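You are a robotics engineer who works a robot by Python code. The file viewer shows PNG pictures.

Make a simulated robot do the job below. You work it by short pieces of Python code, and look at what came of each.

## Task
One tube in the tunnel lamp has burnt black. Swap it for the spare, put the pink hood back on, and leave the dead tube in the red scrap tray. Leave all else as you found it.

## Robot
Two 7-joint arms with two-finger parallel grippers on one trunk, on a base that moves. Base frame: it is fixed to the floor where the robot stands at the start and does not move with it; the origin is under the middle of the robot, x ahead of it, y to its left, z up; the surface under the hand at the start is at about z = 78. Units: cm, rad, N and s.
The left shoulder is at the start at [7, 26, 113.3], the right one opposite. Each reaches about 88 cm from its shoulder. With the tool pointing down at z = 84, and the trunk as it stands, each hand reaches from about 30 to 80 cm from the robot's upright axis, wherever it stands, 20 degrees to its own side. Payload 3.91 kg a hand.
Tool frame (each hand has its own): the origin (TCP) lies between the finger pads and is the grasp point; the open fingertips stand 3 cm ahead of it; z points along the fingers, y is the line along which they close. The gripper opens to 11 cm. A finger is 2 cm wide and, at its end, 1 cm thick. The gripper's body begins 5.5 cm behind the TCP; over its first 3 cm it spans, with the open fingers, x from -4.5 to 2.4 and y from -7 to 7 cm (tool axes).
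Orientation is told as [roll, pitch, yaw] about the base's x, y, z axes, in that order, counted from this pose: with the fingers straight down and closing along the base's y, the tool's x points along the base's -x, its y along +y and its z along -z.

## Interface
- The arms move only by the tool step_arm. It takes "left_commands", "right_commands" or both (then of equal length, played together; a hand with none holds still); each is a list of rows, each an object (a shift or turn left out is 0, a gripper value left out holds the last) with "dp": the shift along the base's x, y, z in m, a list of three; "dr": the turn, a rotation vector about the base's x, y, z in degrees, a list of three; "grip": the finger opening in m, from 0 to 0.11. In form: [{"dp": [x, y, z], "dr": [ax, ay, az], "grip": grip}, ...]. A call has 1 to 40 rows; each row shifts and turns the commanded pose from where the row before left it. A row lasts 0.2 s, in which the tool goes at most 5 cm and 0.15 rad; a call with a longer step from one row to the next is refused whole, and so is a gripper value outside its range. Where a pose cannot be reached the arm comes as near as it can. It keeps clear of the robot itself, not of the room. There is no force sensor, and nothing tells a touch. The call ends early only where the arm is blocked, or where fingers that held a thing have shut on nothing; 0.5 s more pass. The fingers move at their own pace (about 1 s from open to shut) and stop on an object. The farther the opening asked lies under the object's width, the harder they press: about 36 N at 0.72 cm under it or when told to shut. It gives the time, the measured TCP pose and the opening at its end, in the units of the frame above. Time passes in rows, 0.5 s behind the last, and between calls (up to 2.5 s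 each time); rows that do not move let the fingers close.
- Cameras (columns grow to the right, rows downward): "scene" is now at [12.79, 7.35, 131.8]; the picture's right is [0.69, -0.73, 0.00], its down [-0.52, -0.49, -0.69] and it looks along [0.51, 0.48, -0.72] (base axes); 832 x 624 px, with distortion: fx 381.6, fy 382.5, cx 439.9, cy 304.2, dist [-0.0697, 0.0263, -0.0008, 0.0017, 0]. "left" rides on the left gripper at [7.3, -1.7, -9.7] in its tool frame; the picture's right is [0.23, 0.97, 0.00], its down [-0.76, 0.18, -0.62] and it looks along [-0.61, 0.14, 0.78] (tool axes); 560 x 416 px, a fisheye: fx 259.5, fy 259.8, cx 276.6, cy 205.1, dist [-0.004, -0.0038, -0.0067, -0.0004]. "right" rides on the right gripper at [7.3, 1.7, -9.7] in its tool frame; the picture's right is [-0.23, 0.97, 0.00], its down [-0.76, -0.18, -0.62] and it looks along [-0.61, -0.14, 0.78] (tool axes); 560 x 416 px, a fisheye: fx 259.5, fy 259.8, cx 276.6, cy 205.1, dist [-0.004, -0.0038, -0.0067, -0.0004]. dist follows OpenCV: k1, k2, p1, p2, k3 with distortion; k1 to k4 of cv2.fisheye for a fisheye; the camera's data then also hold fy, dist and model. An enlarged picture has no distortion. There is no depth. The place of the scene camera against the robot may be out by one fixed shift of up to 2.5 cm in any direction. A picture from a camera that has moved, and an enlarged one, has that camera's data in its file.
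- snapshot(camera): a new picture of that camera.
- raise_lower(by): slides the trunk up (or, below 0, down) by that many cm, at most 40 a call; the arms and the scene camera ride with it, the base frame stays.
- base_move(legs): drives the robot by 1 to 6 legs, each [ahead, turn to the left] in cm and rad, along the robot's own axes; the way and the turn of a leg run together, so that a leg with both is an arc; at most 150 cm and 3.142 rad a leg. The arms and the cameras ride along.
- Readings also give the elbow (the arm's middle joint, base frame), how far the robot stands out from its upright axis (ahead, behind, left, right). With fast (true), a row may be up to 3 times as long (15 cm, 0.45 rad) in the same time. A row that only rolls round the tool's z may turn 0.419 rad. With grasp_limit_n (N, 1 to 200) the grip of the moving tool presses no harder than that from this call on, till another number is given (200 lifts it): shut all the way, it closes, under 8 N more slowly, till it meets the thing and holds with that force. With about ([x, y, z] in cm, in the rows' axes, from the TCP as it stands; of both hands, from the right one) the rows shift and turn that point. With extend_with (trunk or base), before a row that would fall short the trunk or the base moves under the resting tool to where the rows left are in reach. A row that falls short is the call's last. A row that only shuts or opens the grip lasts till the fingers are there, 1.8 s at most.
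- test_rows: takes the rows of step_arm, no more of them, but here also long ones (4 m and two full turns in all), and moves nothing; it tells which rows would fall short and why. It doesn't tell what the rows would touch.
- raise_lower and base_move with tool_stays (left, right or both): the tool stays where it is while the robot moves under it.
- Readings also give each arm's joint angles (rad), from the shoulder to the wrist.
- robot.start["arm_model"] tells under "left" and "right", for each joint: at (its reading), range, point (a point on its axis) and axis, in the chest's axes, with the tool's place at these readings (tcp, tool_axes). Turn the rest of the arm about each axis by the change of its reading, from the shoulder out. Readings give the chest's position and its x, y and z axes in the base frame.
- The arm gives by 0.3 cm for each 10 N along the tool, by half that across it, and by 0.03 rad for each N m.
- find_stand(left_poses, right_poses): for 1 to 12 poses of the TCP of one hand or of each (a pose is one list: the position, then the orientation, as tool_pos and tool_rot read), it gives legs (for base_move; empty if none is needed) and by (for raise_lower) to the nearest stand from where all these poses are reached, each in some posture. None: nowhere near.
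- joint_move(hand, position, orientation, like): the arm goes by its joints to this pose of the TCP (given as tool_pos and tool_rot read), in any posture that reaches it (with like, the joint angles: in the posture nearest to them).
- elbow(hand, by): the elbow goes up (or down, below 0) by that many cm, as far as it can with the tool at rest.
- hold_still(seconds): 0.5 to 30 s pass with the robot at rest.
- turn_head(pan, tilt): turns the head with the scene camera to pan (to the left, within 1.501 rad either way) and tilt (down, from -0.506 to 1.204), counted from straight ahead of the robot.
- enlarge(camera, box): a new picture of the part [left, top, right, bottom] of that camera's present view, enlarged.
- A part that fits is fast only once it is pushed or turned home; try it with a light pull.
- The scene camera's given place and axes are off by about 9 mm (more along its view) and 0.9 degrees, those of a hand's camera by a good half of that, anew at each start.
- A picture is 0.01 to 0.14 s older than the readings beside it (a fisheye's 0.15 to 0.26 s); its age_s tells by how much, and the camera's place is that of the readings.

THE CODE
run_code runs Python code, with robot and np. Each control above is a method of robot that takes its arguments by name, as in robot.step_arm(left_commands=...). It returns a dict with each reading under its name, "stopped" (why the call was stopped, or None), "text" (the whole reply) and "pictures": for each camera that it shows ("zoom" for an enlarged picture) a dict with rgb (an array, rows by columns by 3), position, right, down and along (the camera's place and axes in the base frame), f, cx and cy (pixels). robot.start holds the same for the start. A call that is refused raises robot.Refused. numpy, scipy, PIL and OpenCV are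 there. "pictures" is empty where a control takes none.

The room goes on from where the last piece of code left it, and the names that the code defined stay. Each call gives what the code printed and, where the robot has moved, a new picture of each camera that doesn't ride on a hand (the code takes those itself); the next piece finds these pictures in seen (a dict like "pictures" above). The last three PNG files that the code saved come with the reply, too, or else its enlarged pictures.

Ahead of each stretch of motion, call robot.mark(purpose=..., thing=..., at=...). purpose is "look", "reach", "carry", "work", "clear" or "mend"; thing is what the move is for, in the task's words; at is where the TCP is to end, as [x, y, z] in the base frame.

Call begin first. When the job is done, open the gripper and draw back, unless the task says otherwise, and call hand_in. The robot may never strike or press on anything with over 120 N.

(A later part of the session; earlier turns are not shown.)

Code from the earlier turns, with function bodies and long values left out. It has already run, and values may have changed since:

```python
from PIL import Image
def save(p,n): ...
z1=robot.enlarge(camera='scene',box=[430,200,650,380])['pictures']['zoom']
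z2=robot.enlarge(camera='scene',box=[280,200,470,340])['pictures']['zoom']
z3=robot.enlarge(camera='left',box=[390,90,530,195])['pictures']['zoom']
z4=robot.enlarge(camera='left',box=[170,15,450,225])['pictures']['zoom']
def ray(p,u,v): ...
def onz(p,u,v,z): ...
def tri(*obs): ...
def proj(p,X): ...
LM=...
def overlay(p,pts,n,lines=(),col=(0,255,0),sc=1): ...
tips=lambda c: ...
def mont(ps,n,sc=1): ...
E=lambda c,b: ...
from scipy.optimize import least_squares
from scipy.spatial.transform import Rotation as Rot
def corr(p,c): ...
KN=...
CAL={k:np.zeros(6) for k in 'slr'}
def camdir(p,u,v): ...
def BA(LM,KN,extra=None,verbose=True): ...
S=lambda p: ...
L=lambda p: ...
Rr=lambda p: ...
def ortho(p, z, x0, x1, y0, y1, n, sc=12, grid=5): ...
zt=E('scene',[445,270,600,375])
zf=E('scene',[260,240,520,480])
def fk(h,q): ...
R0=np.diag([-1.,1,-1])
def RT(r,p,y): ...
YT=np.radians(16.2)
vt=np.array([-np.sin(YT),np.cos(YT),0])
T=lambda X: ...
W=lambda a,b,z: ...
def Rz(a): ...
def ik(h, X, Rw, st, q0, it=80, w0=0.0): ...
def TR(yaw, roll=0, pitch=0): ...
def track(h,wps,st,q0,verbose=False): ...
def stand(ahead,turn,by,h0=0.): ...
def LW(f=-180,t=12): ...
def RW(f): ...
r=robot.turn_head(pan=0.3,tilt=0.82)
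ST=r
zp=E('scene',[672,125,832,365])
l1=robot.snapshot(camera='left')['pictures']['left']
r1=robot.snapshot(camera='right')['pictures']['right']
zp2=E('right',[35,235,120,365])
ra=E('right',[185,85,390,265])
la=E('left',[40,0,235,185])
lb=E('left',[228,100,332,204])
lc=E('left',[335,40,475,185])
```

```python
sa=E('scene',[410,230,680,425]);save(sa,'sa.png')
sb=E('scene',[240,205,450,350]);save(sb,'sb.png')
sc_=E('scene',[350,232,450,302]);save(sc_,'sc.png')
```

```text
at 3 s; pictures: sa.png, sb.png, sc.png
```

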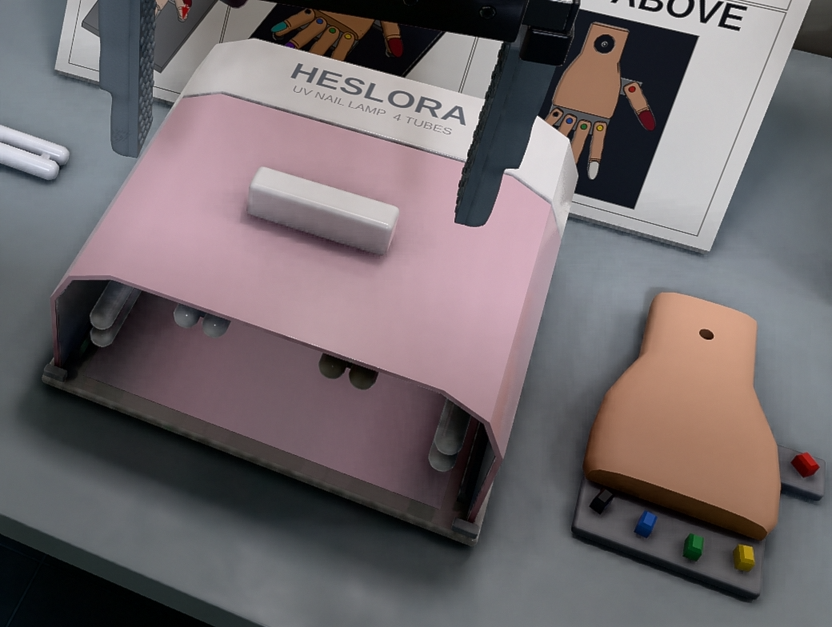

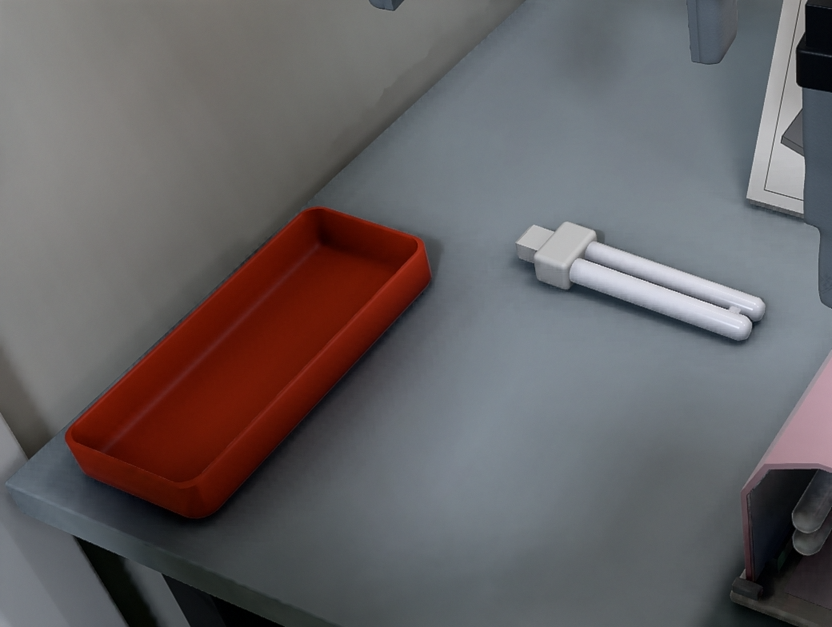

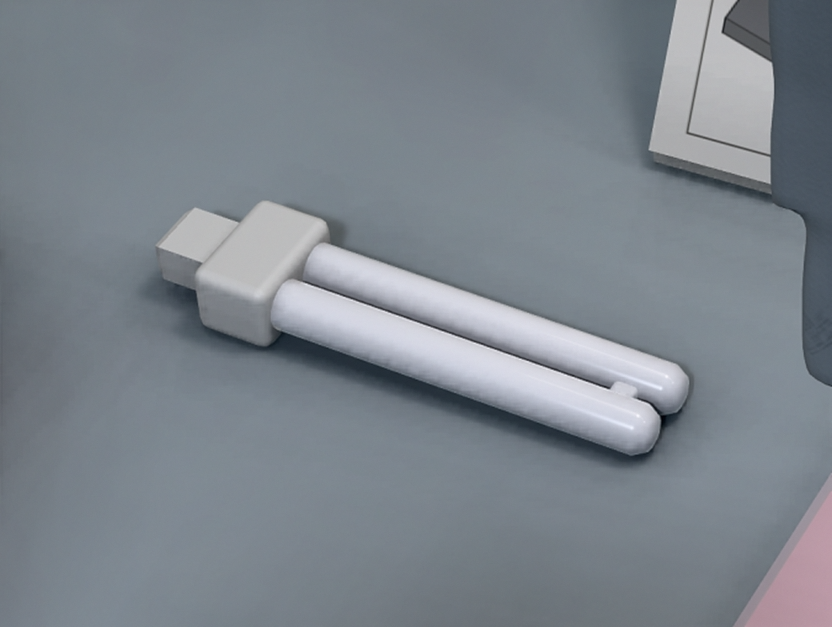

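```python
m0=lambda x,y,s=1.4:((x+.5)/s-.5,(y+.5)/s-.5)
m1=lambda x,y,s=1.4:((x+.5)/s-.5-560,(y+.5)/s-.5)
CAL['t']=CAL['s'].copy()
def BA(LM,KN,extra=None,verbose=True,cams='slrt'):
    names=list(LM);nc=len(cams)
    X0=np.array([tri(*[(corr(o[1],CAL[o[0]]),o[2],o[3]) for o in LM[n]])[0] for n in names])
    ob=[(i,cams.index(o[0]),*camdir(*o[1:4])) for i,n in enumerate(names) for o in LM[n]]+[(-1-j,cams.index(o[0]),*camdir(*o[1:4])) for j,o in enumerate(KN)]
    I=np.array([o[0] for o in ob]);C=np.array([o[1] for o in ob]);O=np.array([o[2] for o in ob]);B=np.array([o[3] for o in ob]);D=np.array([o[4] for o in ob])
    KX=np.array([k[4] for k in KN])[::-1]
    sig=np.array([[.33]*6 if c in 'lr' else [1.6]*3+[.6]*3 for c in cams])
    def res(x,raw=False):
        c=x[:6*nc].reshape(nc,6);X=np.vstack([x[6*nc:].reshape(-1,3),KX])
        R=Rot.from_rotvec(np.radians(c[:,3:])).as_matrix()
        o=O+np.einsum('nij,nj->ni',B,c[C,:3]);d=np.einsum('nij,njk,nk->ni',B,R[C],D)
        w=X[I]-o;r=np.linalg.norm(w,axis=1,keepdims=True)
        e=np.cross(d,w)
        if raw: return np.linalg.norm(e,axis=1)
        s=np.where(I[:,None]<0,np.where(r<25,0.025,0.1),np.sqrt((r*0.0012)**2+0.05**2))
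        out=[(e/s).ravel(),(c/sig).ravel(),(c[0,3:]-c[3,3:])/0.1]
        if extra: out.append(extra(dict(zip(names,X))))
        return np.concatenate(out)
    s=least_squares(res,np.concatenate([np.concatenate([CAL[k] for k in cams]),X0.ravel()]),loss='soft_l1',f_scale=2)
    for k,c in zip(cams,s.x[:6*nc].reshape(nc,6)): CAL[k]=c; print(k,c)
    e=res(s.x,True);X=s.x[6*nc:].reshape(-1,3)
    if verbose:
        for i,n in enumerate(names): print(n,T(X[i]),e[I==i].round(2))
        print('known',e[I<0].round(2))
    return dict(zip(names,X))
LM.update({
'hFLt':[('l',la,*m0(662,470)),('r',ra,*m1(1424,226)),('t',sa,107,276),('s',zt,137,104)],
'hFRt':[('r',ra,*m1(913,277)),('t',sa,443,392),('s',zt,671,277)],
'hFRs':[('l',la,*m0(141,224)),('r',ra,*m1(846,270)),('t',sa,492,424),('s',zt,745,329),('l',z4,78,221)],
'hBRt':[('r',ra,*m1(996,613)),('s',z1,593,202),('l',la,*m0(328,627))],
'hBLt':[('r',ra,*m1(1383,585)),('t',sa,222,93),('s',z1,281,120)],
'hBLs':[('r',ra,*m1(1432,563)),('t',sa,184,97),('s',z1,243,124),('l',z4,356,412)],
'hBRs':[('r',ra,*m1(948,601)),('t',sa,552,204),('s',z1,631,233),('l',z4,122,424),('l',la,*m0(301,608))],
'plugN':[('l',lb,*m0(699,495)),('t',sc_,163,248)],
'plugF':[('l',lb,*m0(668,558)),('t',sc_,194,208),('s',z2,525,167),('l',z3,231,346)],
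'tcorner':[('l',lc,*m1(1354,292)),('t',sb,5,486),('s',zf,131,133)],
})
LM['hFL']+=[('l',la,*m0(702,482)),('r',ra,*m1(1490,208)),('t',sa,67,277)]
LM['hole']+=[('l',la,*m0(232,545)),('t',sa,706,334)]
LM['poster']+=[('l',lb,*m0(184,682)),('t',sc_,649,150)]
for k,uv in dict(blue=(647,521),green=(694,544),yellow=(744,555),red=(805,463)).items(): LM[k].append(('t',sa,*uv))
for k in ('hNL','hFarL','hNR','hFR','plug','cap'): LM.pop(k)
c2=np.array([46.86,26.41,99.84])
KN+=[('t',sa,137,157,c2+Rz(.428)@[-1,5.5,0]),('t',sa,455,222,c2+Rz(.428)@[-1,-5.5,0])]
PTS=BA(LM,KN)
S0=S=lambda p:corr(p,CAL['s'])
S=lambda p:corr(p,CAL['t'])
def box(c,h,R=np.eye(3)):
    c=np.array(c);V=lambda i,j,k:c+R@(np.array([i,j,k])*h)
    ls=[[V(-1,-1,k),V(1,-1,k),V(1,1,k),V(-1,1,k),V(-1,-1,k)] for k in(-1,1)]
    return ls+[[V(i,j,-1),V(i,j,1)] for i in(-1,1) for j in(-1,1)]
hc=np.mean([PTS[k] for k in('hFLt','hFRt','hBRt','hBLt')],0);print(T(hc))
d=(PTS['hFL']-PTS['hFRs'])+(PTS['hBLs']-PTS['hBRs']);print('yaw',np.degrees(np.arctan2(-d[0],d[1])))
d=(PTS['hBLs']-PTS['hFL'])+(PTS['hBRs']-PTS['hFRs']);print('yaw',np.degrees(np.arctan2(d[1],d[0])))
bx=box(hc+[0,0,1],[.8,3.5,1],Rz(YT))
overlay(Rr(ra),[],'o1.png',bx,sc=1.4);overlay(S(sa),[],'o2.png',bx);overlay(L(la),[],'o3.png',bx,sc=1.4)
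```

```text
s [-1.053  2.295  2.706 -0.227 -0.64   0.196]
l [-0.137  0.385  0.412 -0.47  -0.132 -0.434]
r [-0.603 -0.135 -0.17  -0.351  0.581  0.063]
t [-1.062  2.256  2.734 -0.229 -0.587  0.215]
blue [58.18 -5.62 79.13] [0.03 0.05 0.03 0.07]
green [57.97 -7.81 79.06] [0.05 0.01 0.04 0.04]
yellow [58.32 -9.94 79.14] [0.01 0.04 0.04 0.05]
red [ 64.85 -12.14  79.15] [0.04 0.03 0.04 0.01]
hole [70.21 -6.69 80.28] [0.09 0.01 0.1  0.08]
d1 [ 55.31 -19.74  80.32] [0.02 0.02 0.02]
d2 [ 52.87 -22.52  80.25] [0.02 0.   0.01]
d3 [ 51.87 -25.79  80.31] [0. 0.]
d4 [ 53.43 -28.99  80.26] [0.03 0.02]
d5 [ 62.43 -33.12  80.34] [0.03 0.03]
pin [ 64.83 -24.46  80.93] [0.01 0.  ]
bcorner [ 48.9  -16.98  79.33] [0.04 0.04 0.04]
hFL [54.69 22.94 86.24] [0.15 0.13 0.11 1.66 0.21 0.06]
bFR [54.1   1.28 78.48] [0.08 0.02 0.06]
poster [77.56 35.54 78.18] [0.21 0.05 0.09 0.08 0.07]
hFLt [55.18 21.12 86.48] [1.55 0.41 0.2  0.4 ]
hFRt [55.    5.02 87.36] [0.02 0.06 0.06]
hFRs [54.91  2.72 86.57] [0.08 0.07 0.08 0.08 0.07]
hBRt [69.44  5.05 87.62] [0.09 0.08 0.05]
hBLt [69.04 20.74 87.66] [0.05 0.06 0.16]
hBLs [69.16 22.94 86.53] [0.07 0.04 0.1  0.02]
hBRs [69.42  2.87 86.6 ] [0.08 0.07 0.04 0.05 0.04]
plugN [68.45 43.97 78.94] [0.01 0.02]
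plugF [69.93 44.04 79.1 ] [0.06 0.06 0.07 0.05]
tcorner [45.85 57.16 77.38] [0.05 0.07 0.07]
known [0.13 0.15 0.15 0.13 0.06 0.1  0.26 0.03 0.03 0.04 0.02 0.02 0.02 0.03
 0.02 0.11 0.11]
[62.17 12.98 87.28]
yaw 16.882732552196785
yaw 16.51265901976976
at 3 s; pictures: o1.png, o2.png, o3.png
```

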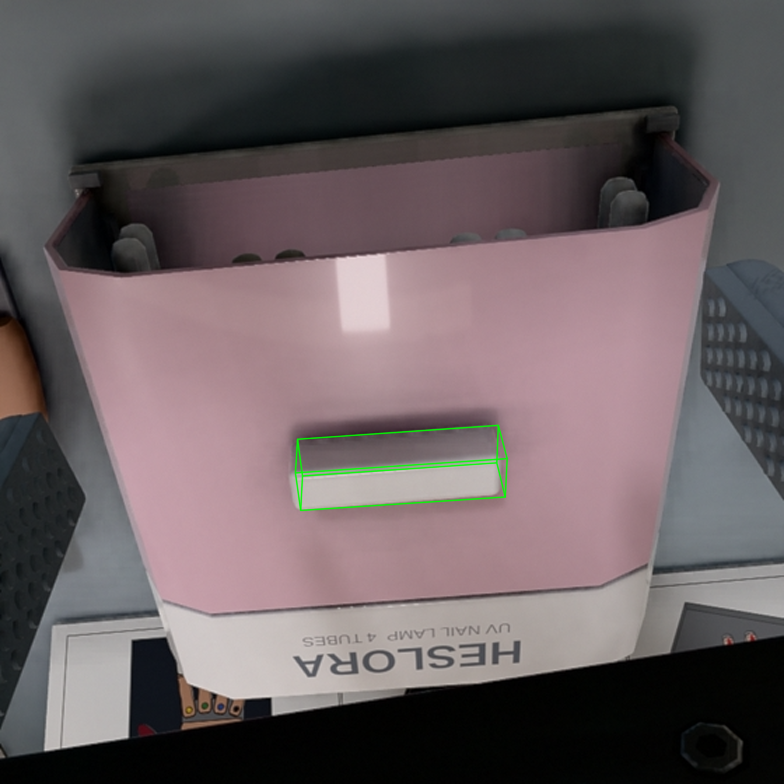

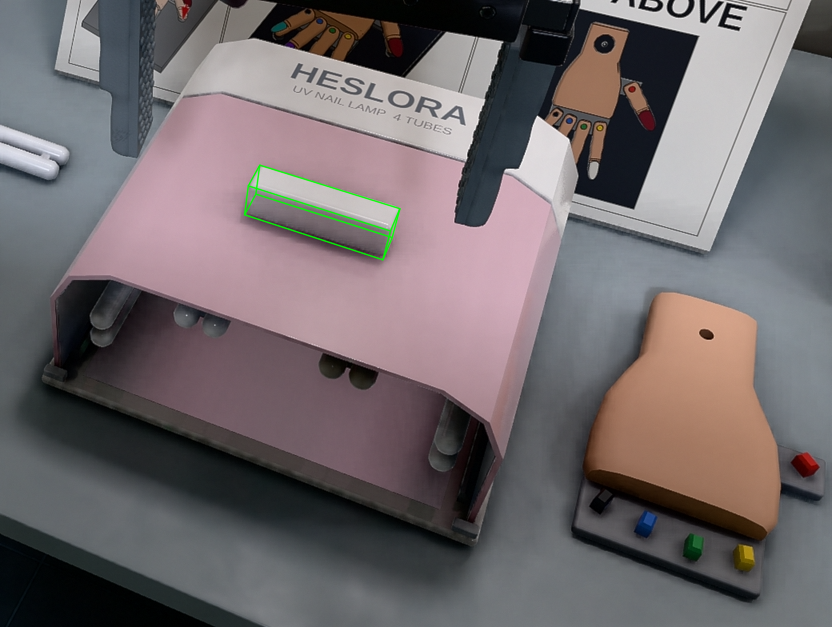

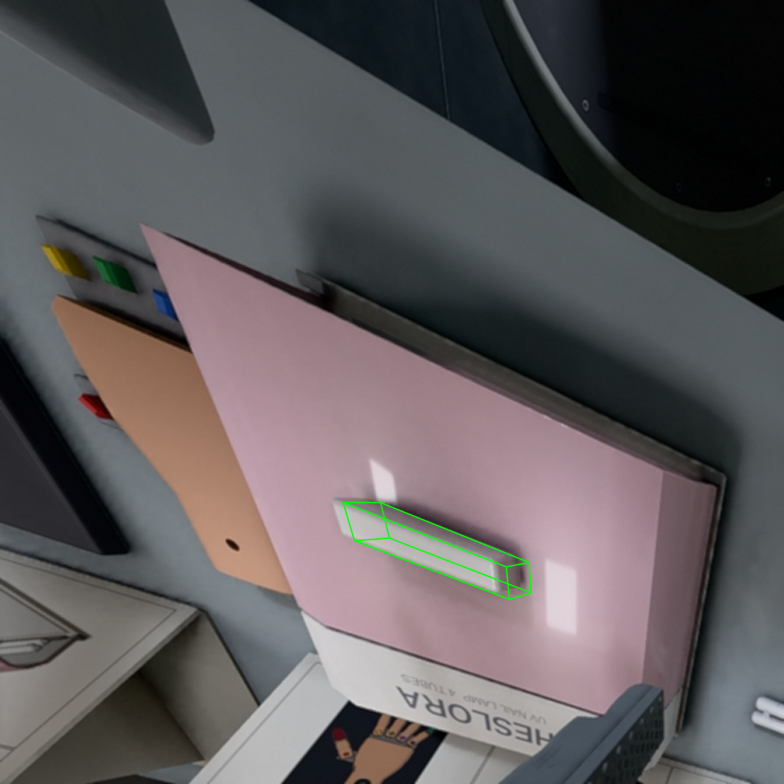

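```python
LM['hFLt']=LM['hFLt'][1:];LM['hFL'][3]=('l',la,*m0(662,470))
def ex(P):
    zs=np.array([P[k][2] for k in('hFL','hFRs','hBLs','hBRs')]);zt_=np.array([P[k][2] for k in('hFLt','hFRt','hBLt','hBRt')])
    return np.concatenate([(zs-zs.mean())/.03,(zt_-zt_.mean())/.03])
PTS=BA(LM,KN,ex)
hc=np.mean([PTS[k] for k in('hFLt','hFRt','hBRt','hBLt')],0);print(T(hc),T(np.mean([PTS[k] for k in('hFL','hFRs','hBLs','hBRs')],0)))
d=(PTS['hFL']-PTS['hFRs'])+(PTS['hBLs']-PTS['hBRs']);print('yaw',np.degrees(np.arctan2(-d[0],d[1])))
d=(PTS['hBLs']-PTS['hFL'])+(PTS['hBRs']-PTS['hFRs']);print('yaw',np.degrees(np.arctan2(d[1],d[0])))
from scipy.interpolate import PchipInterpolator
from scipy.spatial.transform import Slerp
def pose(h,r=None):
    r=r or ST
    return np.array(r[h+'_tool_pos']),RT(*r[h+'_tool_rot'])
def rows(h,wps,start=None,smooth=True):
    # wps: (n rows, position, rotation, grip or None); flowing path through the way points
    p,R=start or pose(h)
    ts=np.cumsum([0]+[w[0] for w in wps]);P=np.array([p]+[w[1] for w in wps]);Rs=Rot.from_matrix([R]+[w[2] for w in wps])
    t=np.arange(ts[-1]+1)
    PP=PchipInterpolator(ts,P@Rz(YT))(t)@Rz(YT).T if smooth and len(wps)>1 else np.stack([np.interp(t,ts,P[:,i]) for i in range(3)],1)
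    RR=Slerp(ts,Rs)(t);out=[]
    for i in range(1,len(t)):
        row={'dp':((PP[i]-PP[i-1])/100).tolist(),'dr':np.degrees((RR[i]*RR[i-1].inv()).as_rotvec()).tolist()}
        g=wps[int(np.searchsorted(ts,i))-1][3]
        if g is not None: row['grip']=g/100
        out.append(row)
    return out
def show(r):
    global ST
    ST=r;print('t',r['time'],'stopped',r['stopped'],'chest',r.get('chest position'))
    for h in('left','right'):
        p,R=pose(h,r);e=np.degrees(Rot.from_matrix(Rz(YT).T@R@R0).as_euler('zyx'))
        print(h,T(p),'yaw,pitch,roll',e.round(2),'w',r[h+'_gripper_width'],'elbow',T(np.array(r[h+'_elbow'])),r[h+'_joint angles'])
show(ST)
Lr=rows('left',[(13,W(60,35,103),TR(-95),5.5)])
Rw=rows('right',[(13,W(62.05,12.85,96),TR(-89.5),4.5)])
print(robot.test_rows(left_commands=Lr,right_commands=Rw)['text'])
```

```text
s [-0.952  2.214  2.81  -0.24  -0.671  0.336]
l [-0.113  0.371  0.416 -0.497 -0.21  -0.349]
r [-0.605 -0.123 -0.168 -0.307  0.568  0.167]
t [-0.941  2.198  2.848 -0.239 -0.633  0.354]
blue [58.16 -5.6  79.16] [0.03 0.06 0.04 0.08]
green [57.94 -7.79 79.09] [0.05 0.02 0.04 0.05]
yellow [58.29 -9.92 79.17] [0.01 0.03 0.04 0.06]
red [ 64.8  -12.13  79.17] [0.03 0.03 0.05 0.02]
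hole [70.14 -6.69 80.32] [0.09 0.03 0.07 0.09]
d1 [ 55.26 -19.69  80.35] [0.01 0.02 0.03]
d2 [ 52.82 -22.45  80.29] [0.   0.01 0.01]
d3 [ 51.81 -25.69  80.36] [0.01 0.01]
d4 [ 53.36 -28.88  80.31] [0.02 0.01]
d5 [ 62.34 -33.07  80.37] [0.03 0.03]
pin [ 64.76 -24.44  80.95] [0. 0.]
bcorner [ 48.86 -16.93  79.38] [0.03 0.06 0.04]
hFL [54.64 22.72 86.57] [0.06 0.05 0.05 0.07 0.12 0.12]
bFR [54.1   1.3  78.51] [0.09 0.02 0.06]
poster [77.59 35.49 78.21] [0.21 0.05 0.11 0.05 0.03]
hFLt [54.61 20.52 87.6 ] [0.17 0.2  0.07]
hFRt [54.87  5.05 87.59] [0.07 0.09 0.05]
hFRs [54.89  2.73 86.58] [0.04 0.06 0.07 0.07 0.06]
hBRt [69.41  5.03 87.6 ] [0.09 0.11 0.04]
hBLt [69.14 20.72 87.6 ] [0.05 0.09 0.13]
hBLs [69.16 22.89 86.58] [0.1  0.07 0.09 0.02]
hBRs [69.41  2.84 86.58] [0.09 0.05 0.01 0.05 0.05]
plugN [68.44 43.89 79.05] [0.02 0.04]
plugF [69.97 43.98 79.16] [0.02 0.05 0.03 0.03]
tcorner [45.95 57.04 77.55] [0.06 0.08 0.07]
known [0.06 0.08 0.18 0.13 0.09 0.07 0.25 0.02 0.04 0.04 0.02 0.02 0.03 0.02
 0.02 0.03 0.16]
[62.01 12.83 87.6 ] [62.02 12.8  86.57]
yaw 16.91499498378214
yaw 16.769029859361876
t 3.4 stopped None chest [8.32, 1.75, 113.33]
left [ 59.49  33.21 102.95] yaw,pitch,roll [ 8.32  0.05 -0.06] w 10.99 elbow [ 39.09  46.34 129.62] [2.105, 0.511, -1.946, 1.602, -1.461, 0.457, 2.599]
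right [ 52.39  12.26 102.81] yaw,pitch,roll [ 8.32 -0.11  0.02] w 10.98 elbow [ 49.78 -11.77 131.26] [2.094, -0.15, -1.723, 1.536, -1.351, 0.525, -3.007]
every row is in reach
at 3 s; pictures: scene
```

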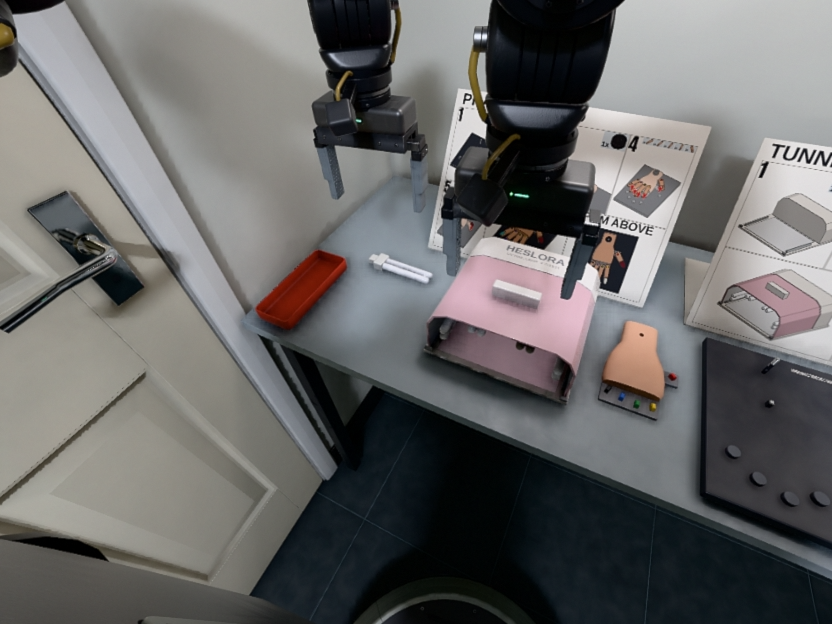

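```python
HG=W(62.02,12.82,90.9)
robot.mark(purpose='reach',thing='pink hood',at=HG.round(1).tolist())
Rw=rows('right',[(13,W(62.02,12.82,94),TR(-89.35),4.0)])
show(robot.step_arm(right_commands=Rw))
r2=robot.snapshot(camera='right')['pictures']['right'];rb=E('right',[170,70,390,290])
bx=box(W(62.02,12.82,88.5),[.8,3.5,.9],Rz(YT+np.radians(.65)))
overlay(Rr(rb),[],'o1.png',bx,sc=1.4);overlay(Rr(r2),[PTS[k] for k in PTS],'o2.png',sc=1.6)
```

```text
t 6.3 stopped None chest [8.35, 1.87, 113.39]
left [ 59.51  33.22 102.95] yaw,pitch,roll [ 8.32  0.05 -0.06] w 10.99 elbow [ 39.38  46.2  129.92] [2.105, 0.511, -1.946, 1.602, -1.463, 0.457, 2.599]
right [61.9  12.8  94.08] yaw,pitch,roll [-89.6    0.34   0.17] w 3.97 elbow [ 51.44  -8.91 124.86] [1.925, -0.23, -1.977, 1.164, -1.248, 0.511, -1.599]
at 6 s; pictures: scene, o1.png, o2.png
```

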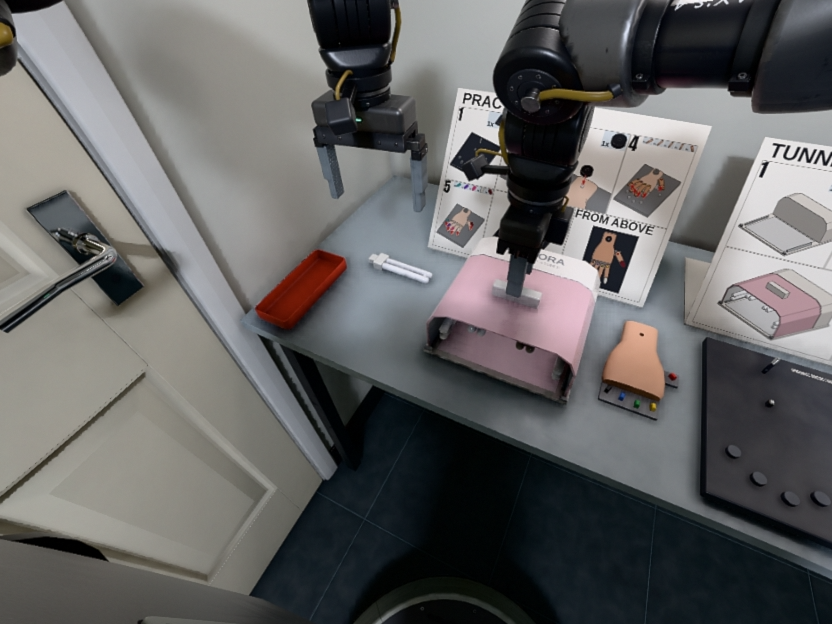

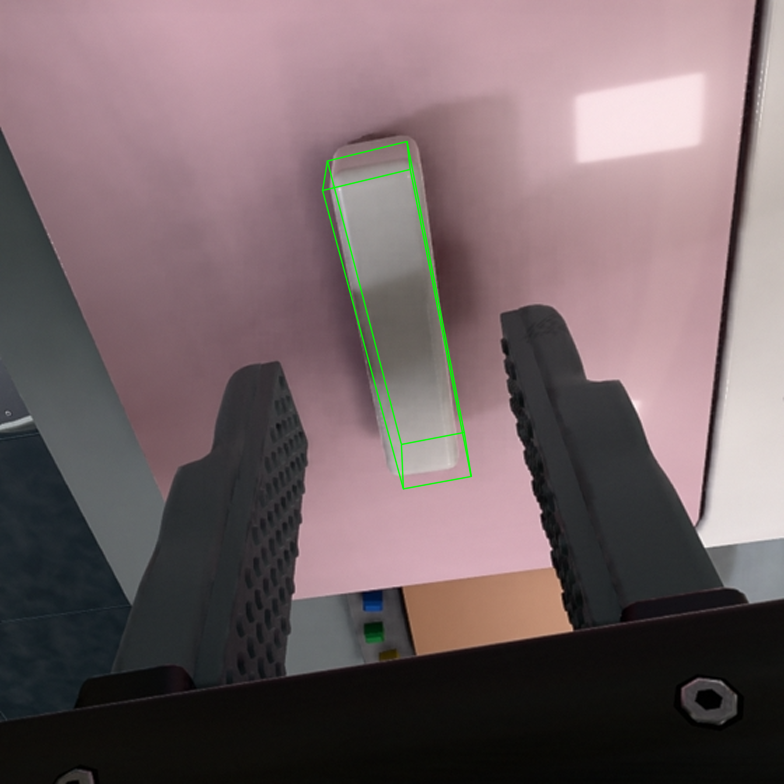

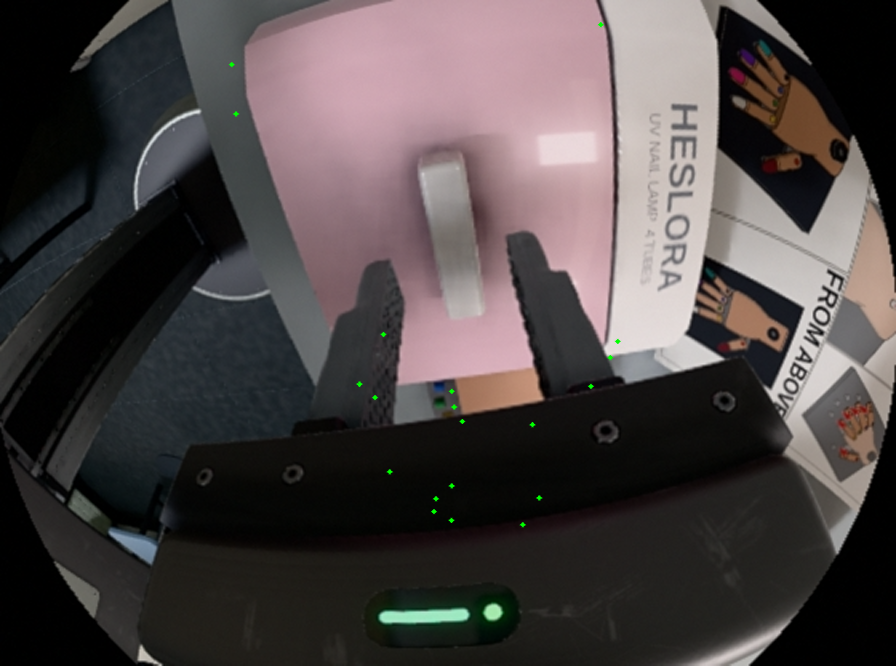

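```python
q=robot.snapshot(camera='right');r2=q['pictures']['right'];print(q['text']);rb=E('right',[170,70,390,290])
print({k:v for k,v in r2.items() if k!='rgb'})
overlay(Rr(rb),[],'o1.png',bx,sc=1.4);overlay(Rr(r2),[PTS[k] for k in PTS],'o2.png',sc=1.6)
```

```text
taken
{'position': array([ 55.48,  37.11, 103.58]), 'right': array([ 0.998,  0.062, -0.007]), 'down': array([ 0.053, -0.782,  0.621]), 'along': array([ 0.033, -0.62 , -0.784]), 'f': 259.5, 'cx': 276.6, 'cy': 205.1, 'fy': 259.8, 'dist': array([-0.004, -0.004, -0.007, -0.   ]), 'model': 'fisheye', 'age_s': 0.233}
at 6 s; pictures: o1.png, o2.png
```

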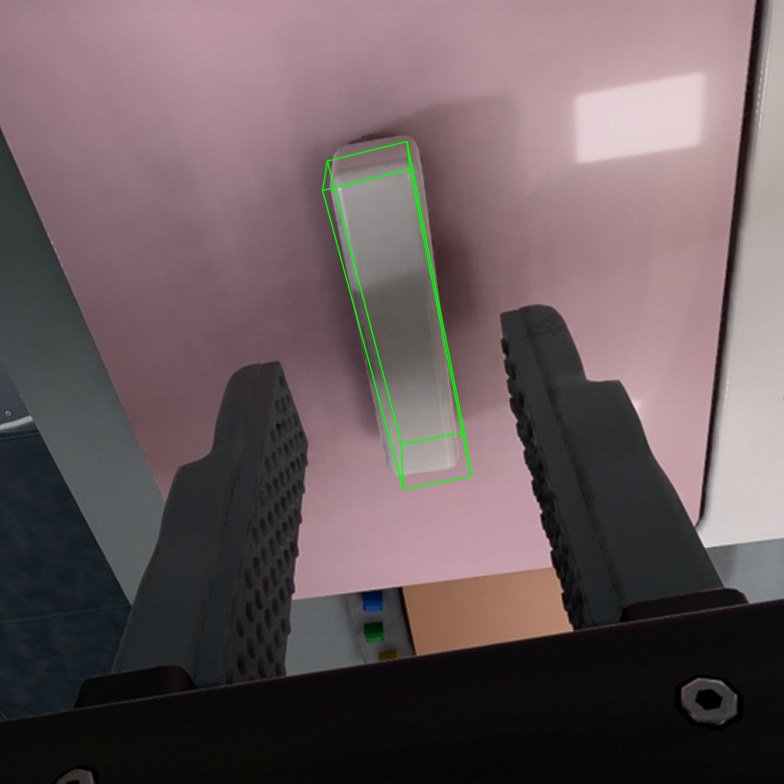

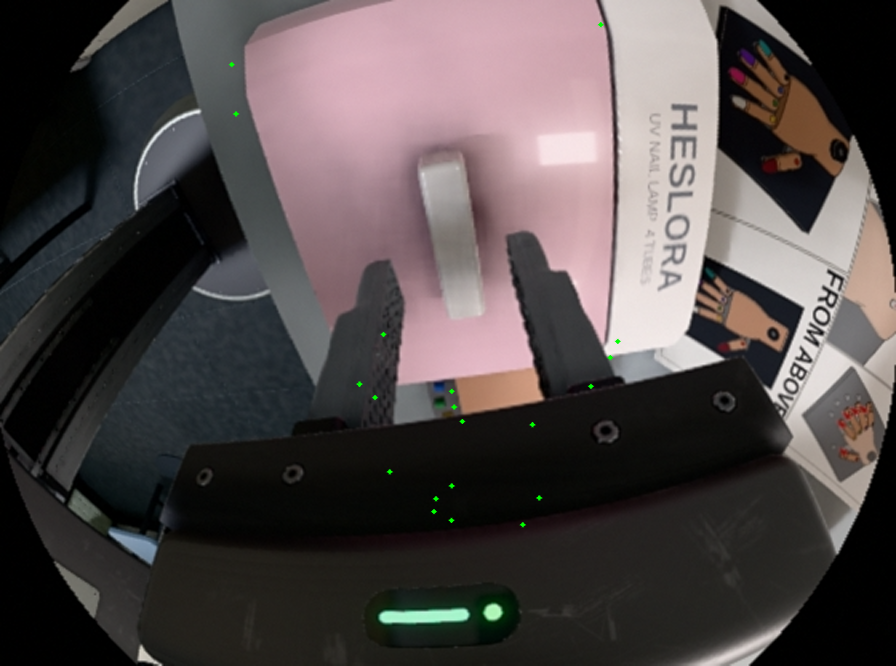

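```python
show(robot.hold_still(seconds=0.5))
q=robot.snapshot(camera='right');r2=q['pictures']['right'];rb=E('right',[170,70,390,290])
overlay(Rr(rb),[],'o1.png',bx,sc=1.4);overlay(Rr(r2),[PTS[k] for k in PTS],'o2.png',sc=1.6)
```

```text
t 6.8 stopped None chest [8.34, 1.87, 113.39]
left [ 59.5   33.22 102.94] yaw,pitch,roll [ 8.32  0.05 -0.06] w 10.99 elbow [ 39.38  46.2  129.92] [2.105, 0.511, -1.946, 1.602, -1.463, 0.457, 2.599]
right [61.87 12.79 94.08] yaw,pitch,roll [-89.31   0.17   0.06] w 3.97 elbow [ 51.48  -9.16 124.84] [1.925, -0.23, -1.977, 1.166, -1.248, 0.51, -1.6]
at 7 s; pictures: scene, o1.png, o2.png
```

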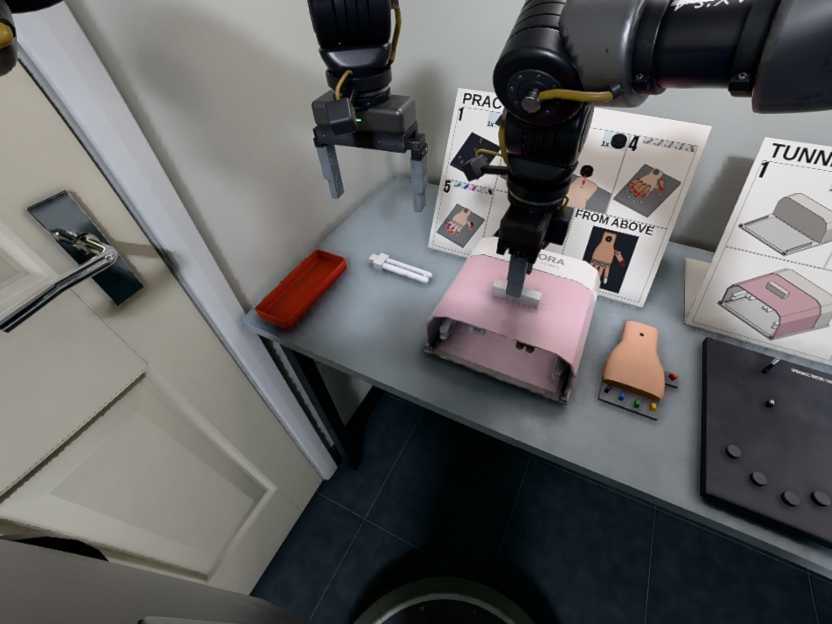

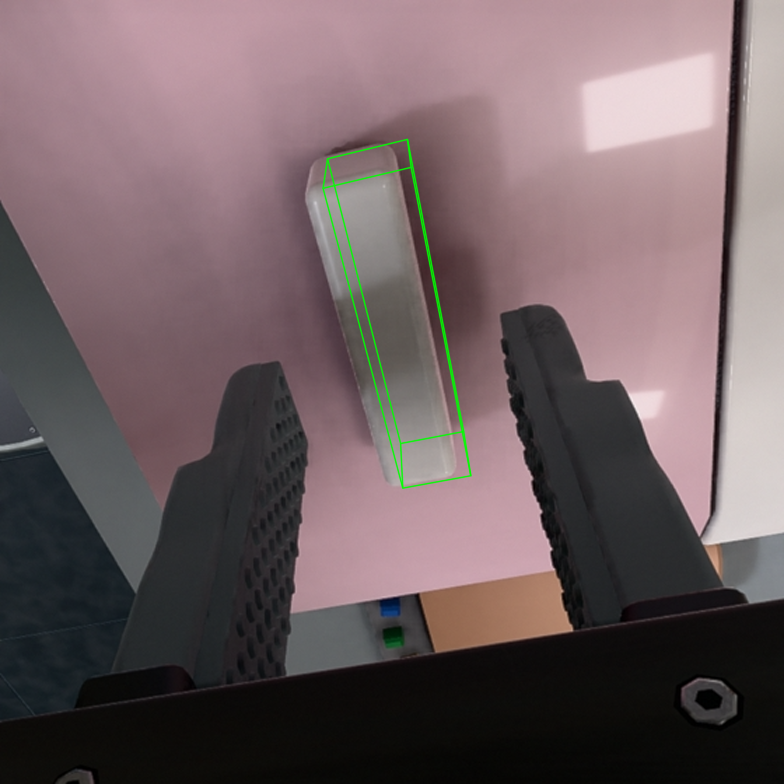

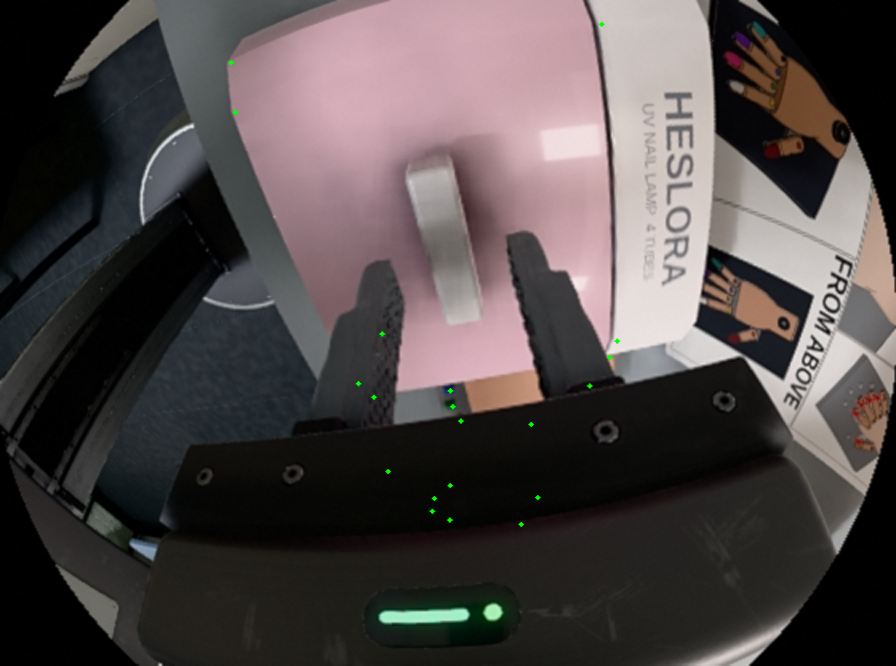

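```python
cs=np.array([onz(Rr(rb),*m0(*uv),89.35) for uv in [(312,199),(400,177),(457,476),(389,488)]]);print([T(c) for c in cs],T(cs.mean(0)))
HG=W(T(cs.mean(0))[0]+0.03,12.85,90.85)
Z=lambda n,g=None:[({'dp':[0,0,0]} if g is None else {'dp':[0,0,0],'grip':g/100}) for _ in range(n)]
def line(d,n,g=None,dr=(0,0,0),ease=True):
    s=np.linspace(0,1,n+1);s=s*s*(3-2*s) if ease and n>2 else s
    out=[{'dp':(np.array(d,float)*k/100).tolist(),'dr':(np.array(dr,float)*k).tolist()} for k in np.diff(s)]
    if g is not None:
        for o in out:o['grip']=g/100
    return out
robot.mark(purpose='reach',thing='pink hood',at=HG.round(1).tolist())
show(robot.step_arm(right_commands=line(HG-pose('right')[0],4)+[{'grip':0.0}]+Z(1),grasp_limit_n=30))
rc=E('right',[170,70,390,290]);r3=robot.snapshot(camera='right')['pictures']['right'];save(rc,'rc.png')
sd=E('scene',[410,230,680,425]);save(sd,'sd.png')
```

```text
[array([60.94, 16.15, 89.35]), array([62.56, 16.19, 89.35]), array([62.56,  9.33, 89.35]), array([60.95,  9.33, 89.35])] [61.75 12.75 89.35]
t 9.3 stopped None chest [8.31, 1.85, 113.39]
left [ 59.47  33.21 102.96] yaw,pitch,roll [ 8.32  0.05 -0.06] w 10.99 elbow [ 39.38  46.2  129.92] [2.105, 0.511, -1.946, 1.602, -1.463, 0.457, 2.599]
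right [61.75 12.88 90.87] yaw,pitch,roll [-89.19   0.06  -0.06] w 1.65 elbow [ 52.08  -8.91 122.7 ] [1.869, -0.234, -1.997, 1.173, -1.218, 0.457, -1.585]
at 9 s; pictures: scene, rc.png, sd.png
```

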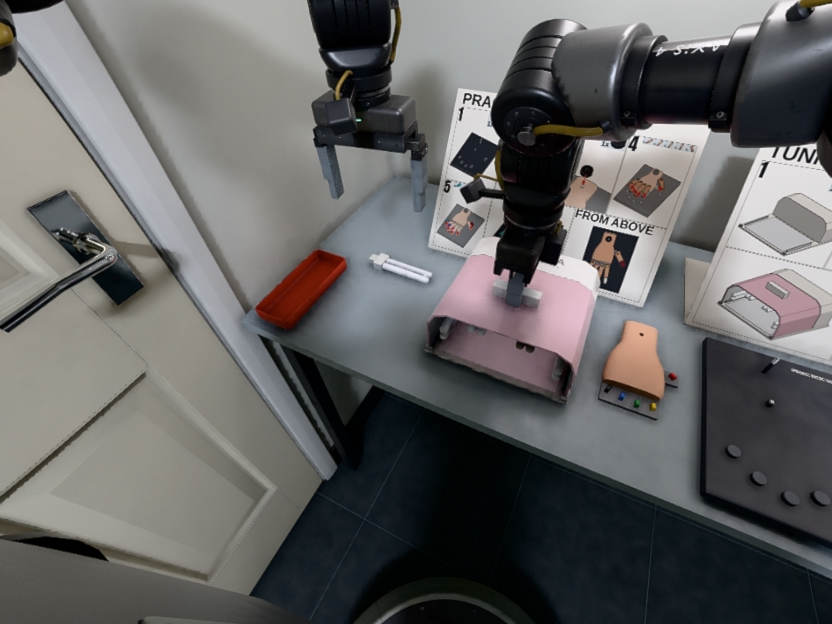

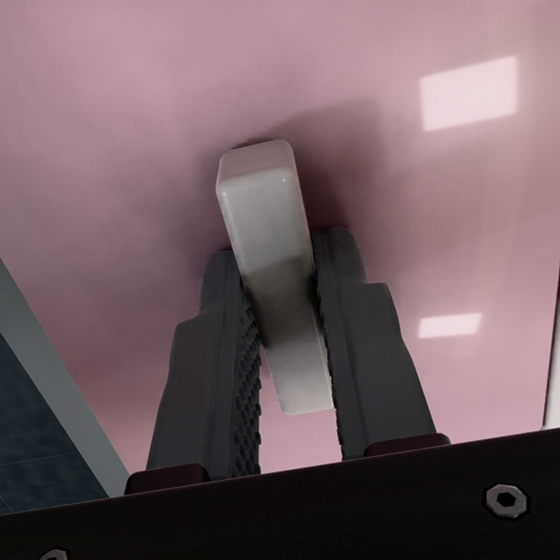

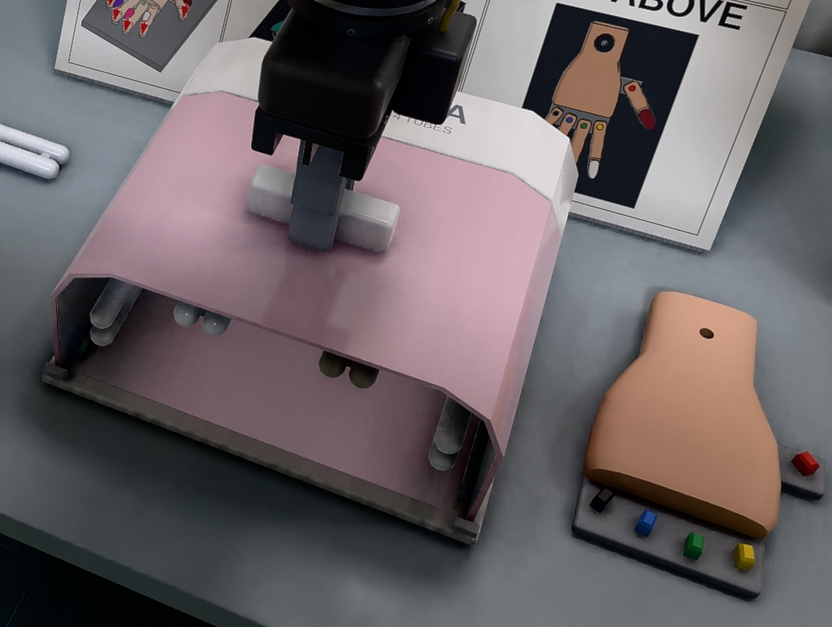

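```python
HOOD0=pose('right');HOODST=ST
robot.mark(purpose='carry',thing='pink hood',at=W(59,-17,101.5).round(1).tolist())
show(robot.step_arm(right_commands=line(W(-0.12,0,3),4)))
se=E('scene',[410,230,680,425]);save(se,'se.png')
```

```text
t 10.5 stopped None chest [8.34, 1.88, 113.39]
left [ 59.5   33.23 102.95] yaw,pitch,roll [ 8.32  0.05 -0.06] w 10.99 elbow [ 39.38  46.2  129.92] [2.105, 0.511, -1.946, 1.602, -1.463, 0.457, 2.599]
right [61.75 12.84 93.9 ] yaw,pitch,roll [-89.25   0.06  -0.06] w 1.65 elbow [ 51.59  -8.93 124.5 ] [1.923, -0.23, -1.976, 1.175, -1.248, 0.501, -1.593]
at 10 s; pictures: scene, se.png
```

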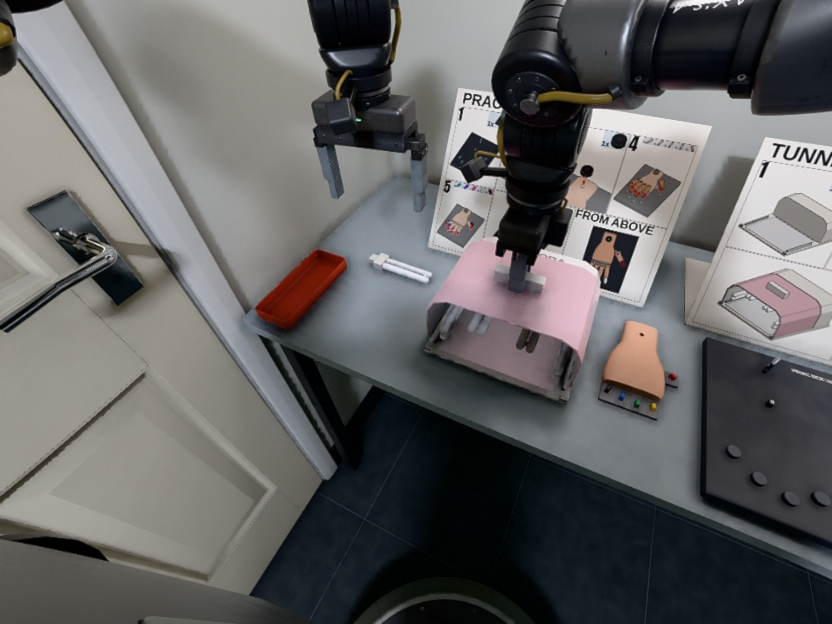

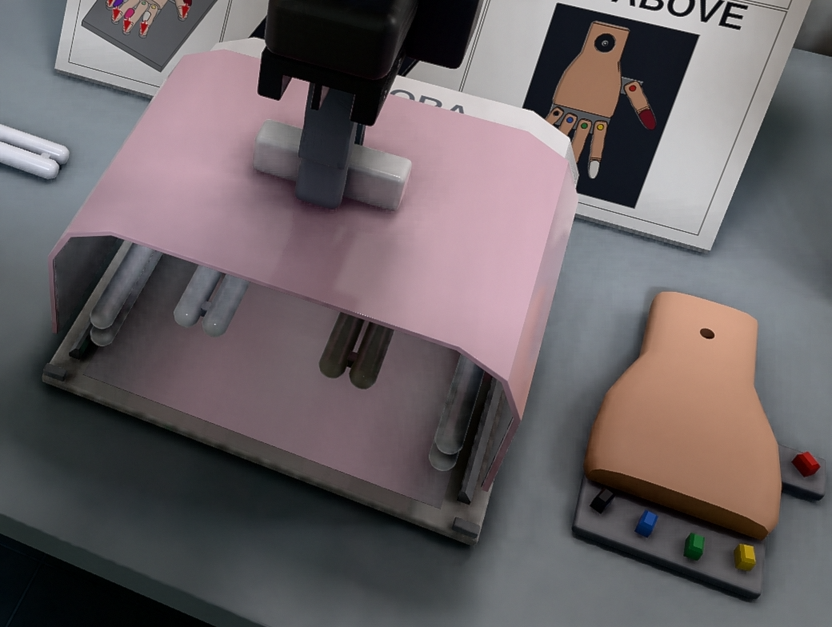

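```python
HR=pose('right')[1]
Rw=rows('right',[(5,W(61.3,12.84,101.0),HR,None),(3,W(61,9.5,101.8),HR,None),(15,W(60,-17,101.8),HR,None),(4,W(60,-17,101.8),HR,None)])
yl=lambda k:TR(8.32+(-179.35-8.32)*k)
Lr=rows('left',[(8,W(59.5,33.2,103),yl(8/23.5),5.6),(7,W(61,24,102),yl(15/23.5),5.6),(8,W(65.5,9.6,96.3),yl(23/23.5),5.6),(2,W(65.6,9.2,96),yl(1),5.6),(2,W(65.6,9.2,96),yl(1),5.6)])
print(np.cumsum([np.array(a['dp'])@vt-np.array(b['dp'])@vt for a,b in zip(Lr,Rw)])*100+20.4)
t=robot.test_rows(left_commands=Lr,right_commands=Rw)['text'];print(t)
if t.startswith('every'):
    robot.mark(purpose='carry',thing='pink hood',at=W(60,-17,101.8).round(1).tolist())
    show(robot.step_arm(left_commands=Lr,right_commands=Rw))
    sf=E('scene',[415,225,625,405]);save(sf,'sf.png')
    l2=robot.snapshot(camera='left')['pictures']['left'];mont([l2],'l2.png',1.6)
```

```text
[20.4   20.398 20.396 20.394 20.39  20.962 22.275 23.712 24.853 25.74
 26.449 27.057 27.638 28.27  29.028 29.607 29.72  29.475 28.978 28.336
 27.657 27.046 26.612 26.335 26.212 26.212 26.212]
every row is in reach
t 15.9 stopped None chest [8.31, 1.74, 113.39]
left [65.64  9.18 95.95] yaw,pitch,roll [-179.61    0.29    0.11] w 5.61 elbow [ 45.84  23.66 129.34] [2.068, -0.131, -2.244, 1.29, -0.976, 0.674, -0.255]
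right [ 59.88 -17.14 101.8 ] yaw,pitch,roll [-89.25   0.06  -0.06] w 1.65 elbow [ 48.85 -38.31 133.  ] [2.236, 0.541, -2.066, 1.969, -1.236, 0.468, -1.644]
at 16 s; pictures: scene, sf.png, l2.png
```

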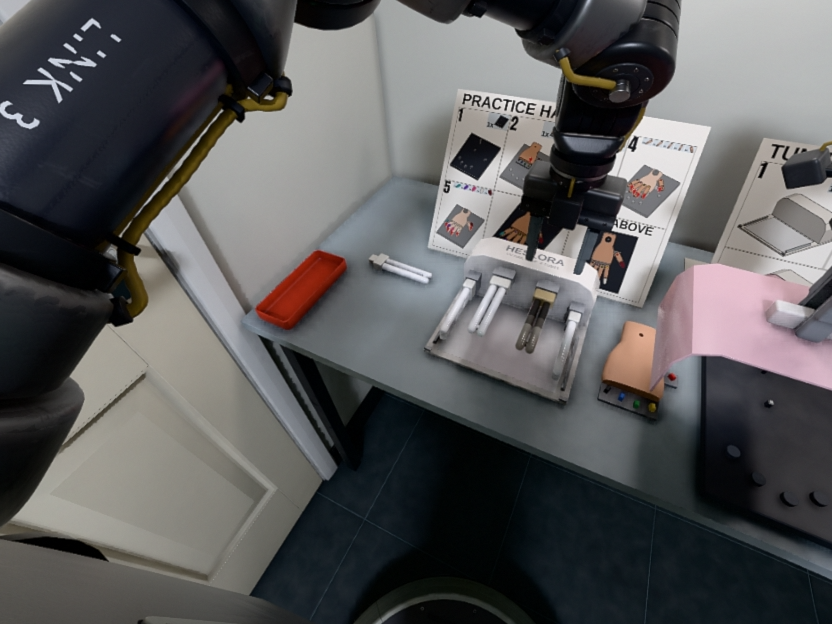

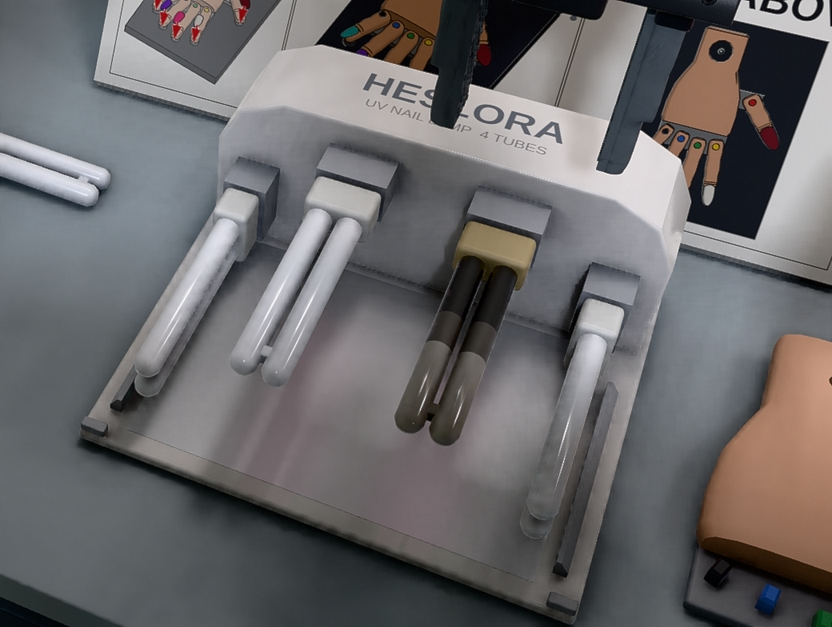

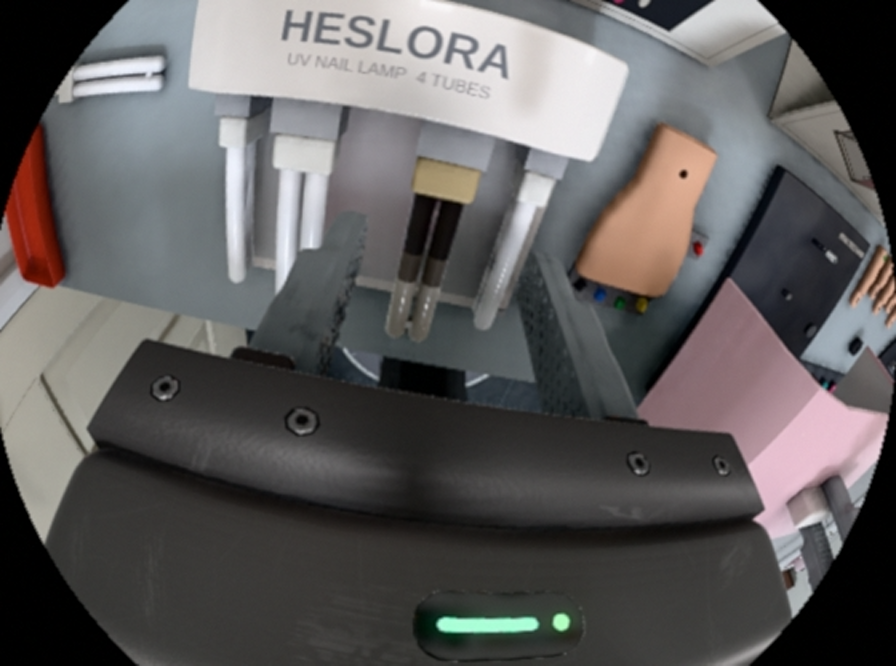

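```python
ld=E('left',[225,60,335,170]);le=E('left',[110,40,390,230]);mont([ld,le],'a.png',1.4)
sg=E('scene',[490,268,600,360]);save(sg,'sg.png')
```

```text
at 16 s; pictures: a.png, sg.png
```

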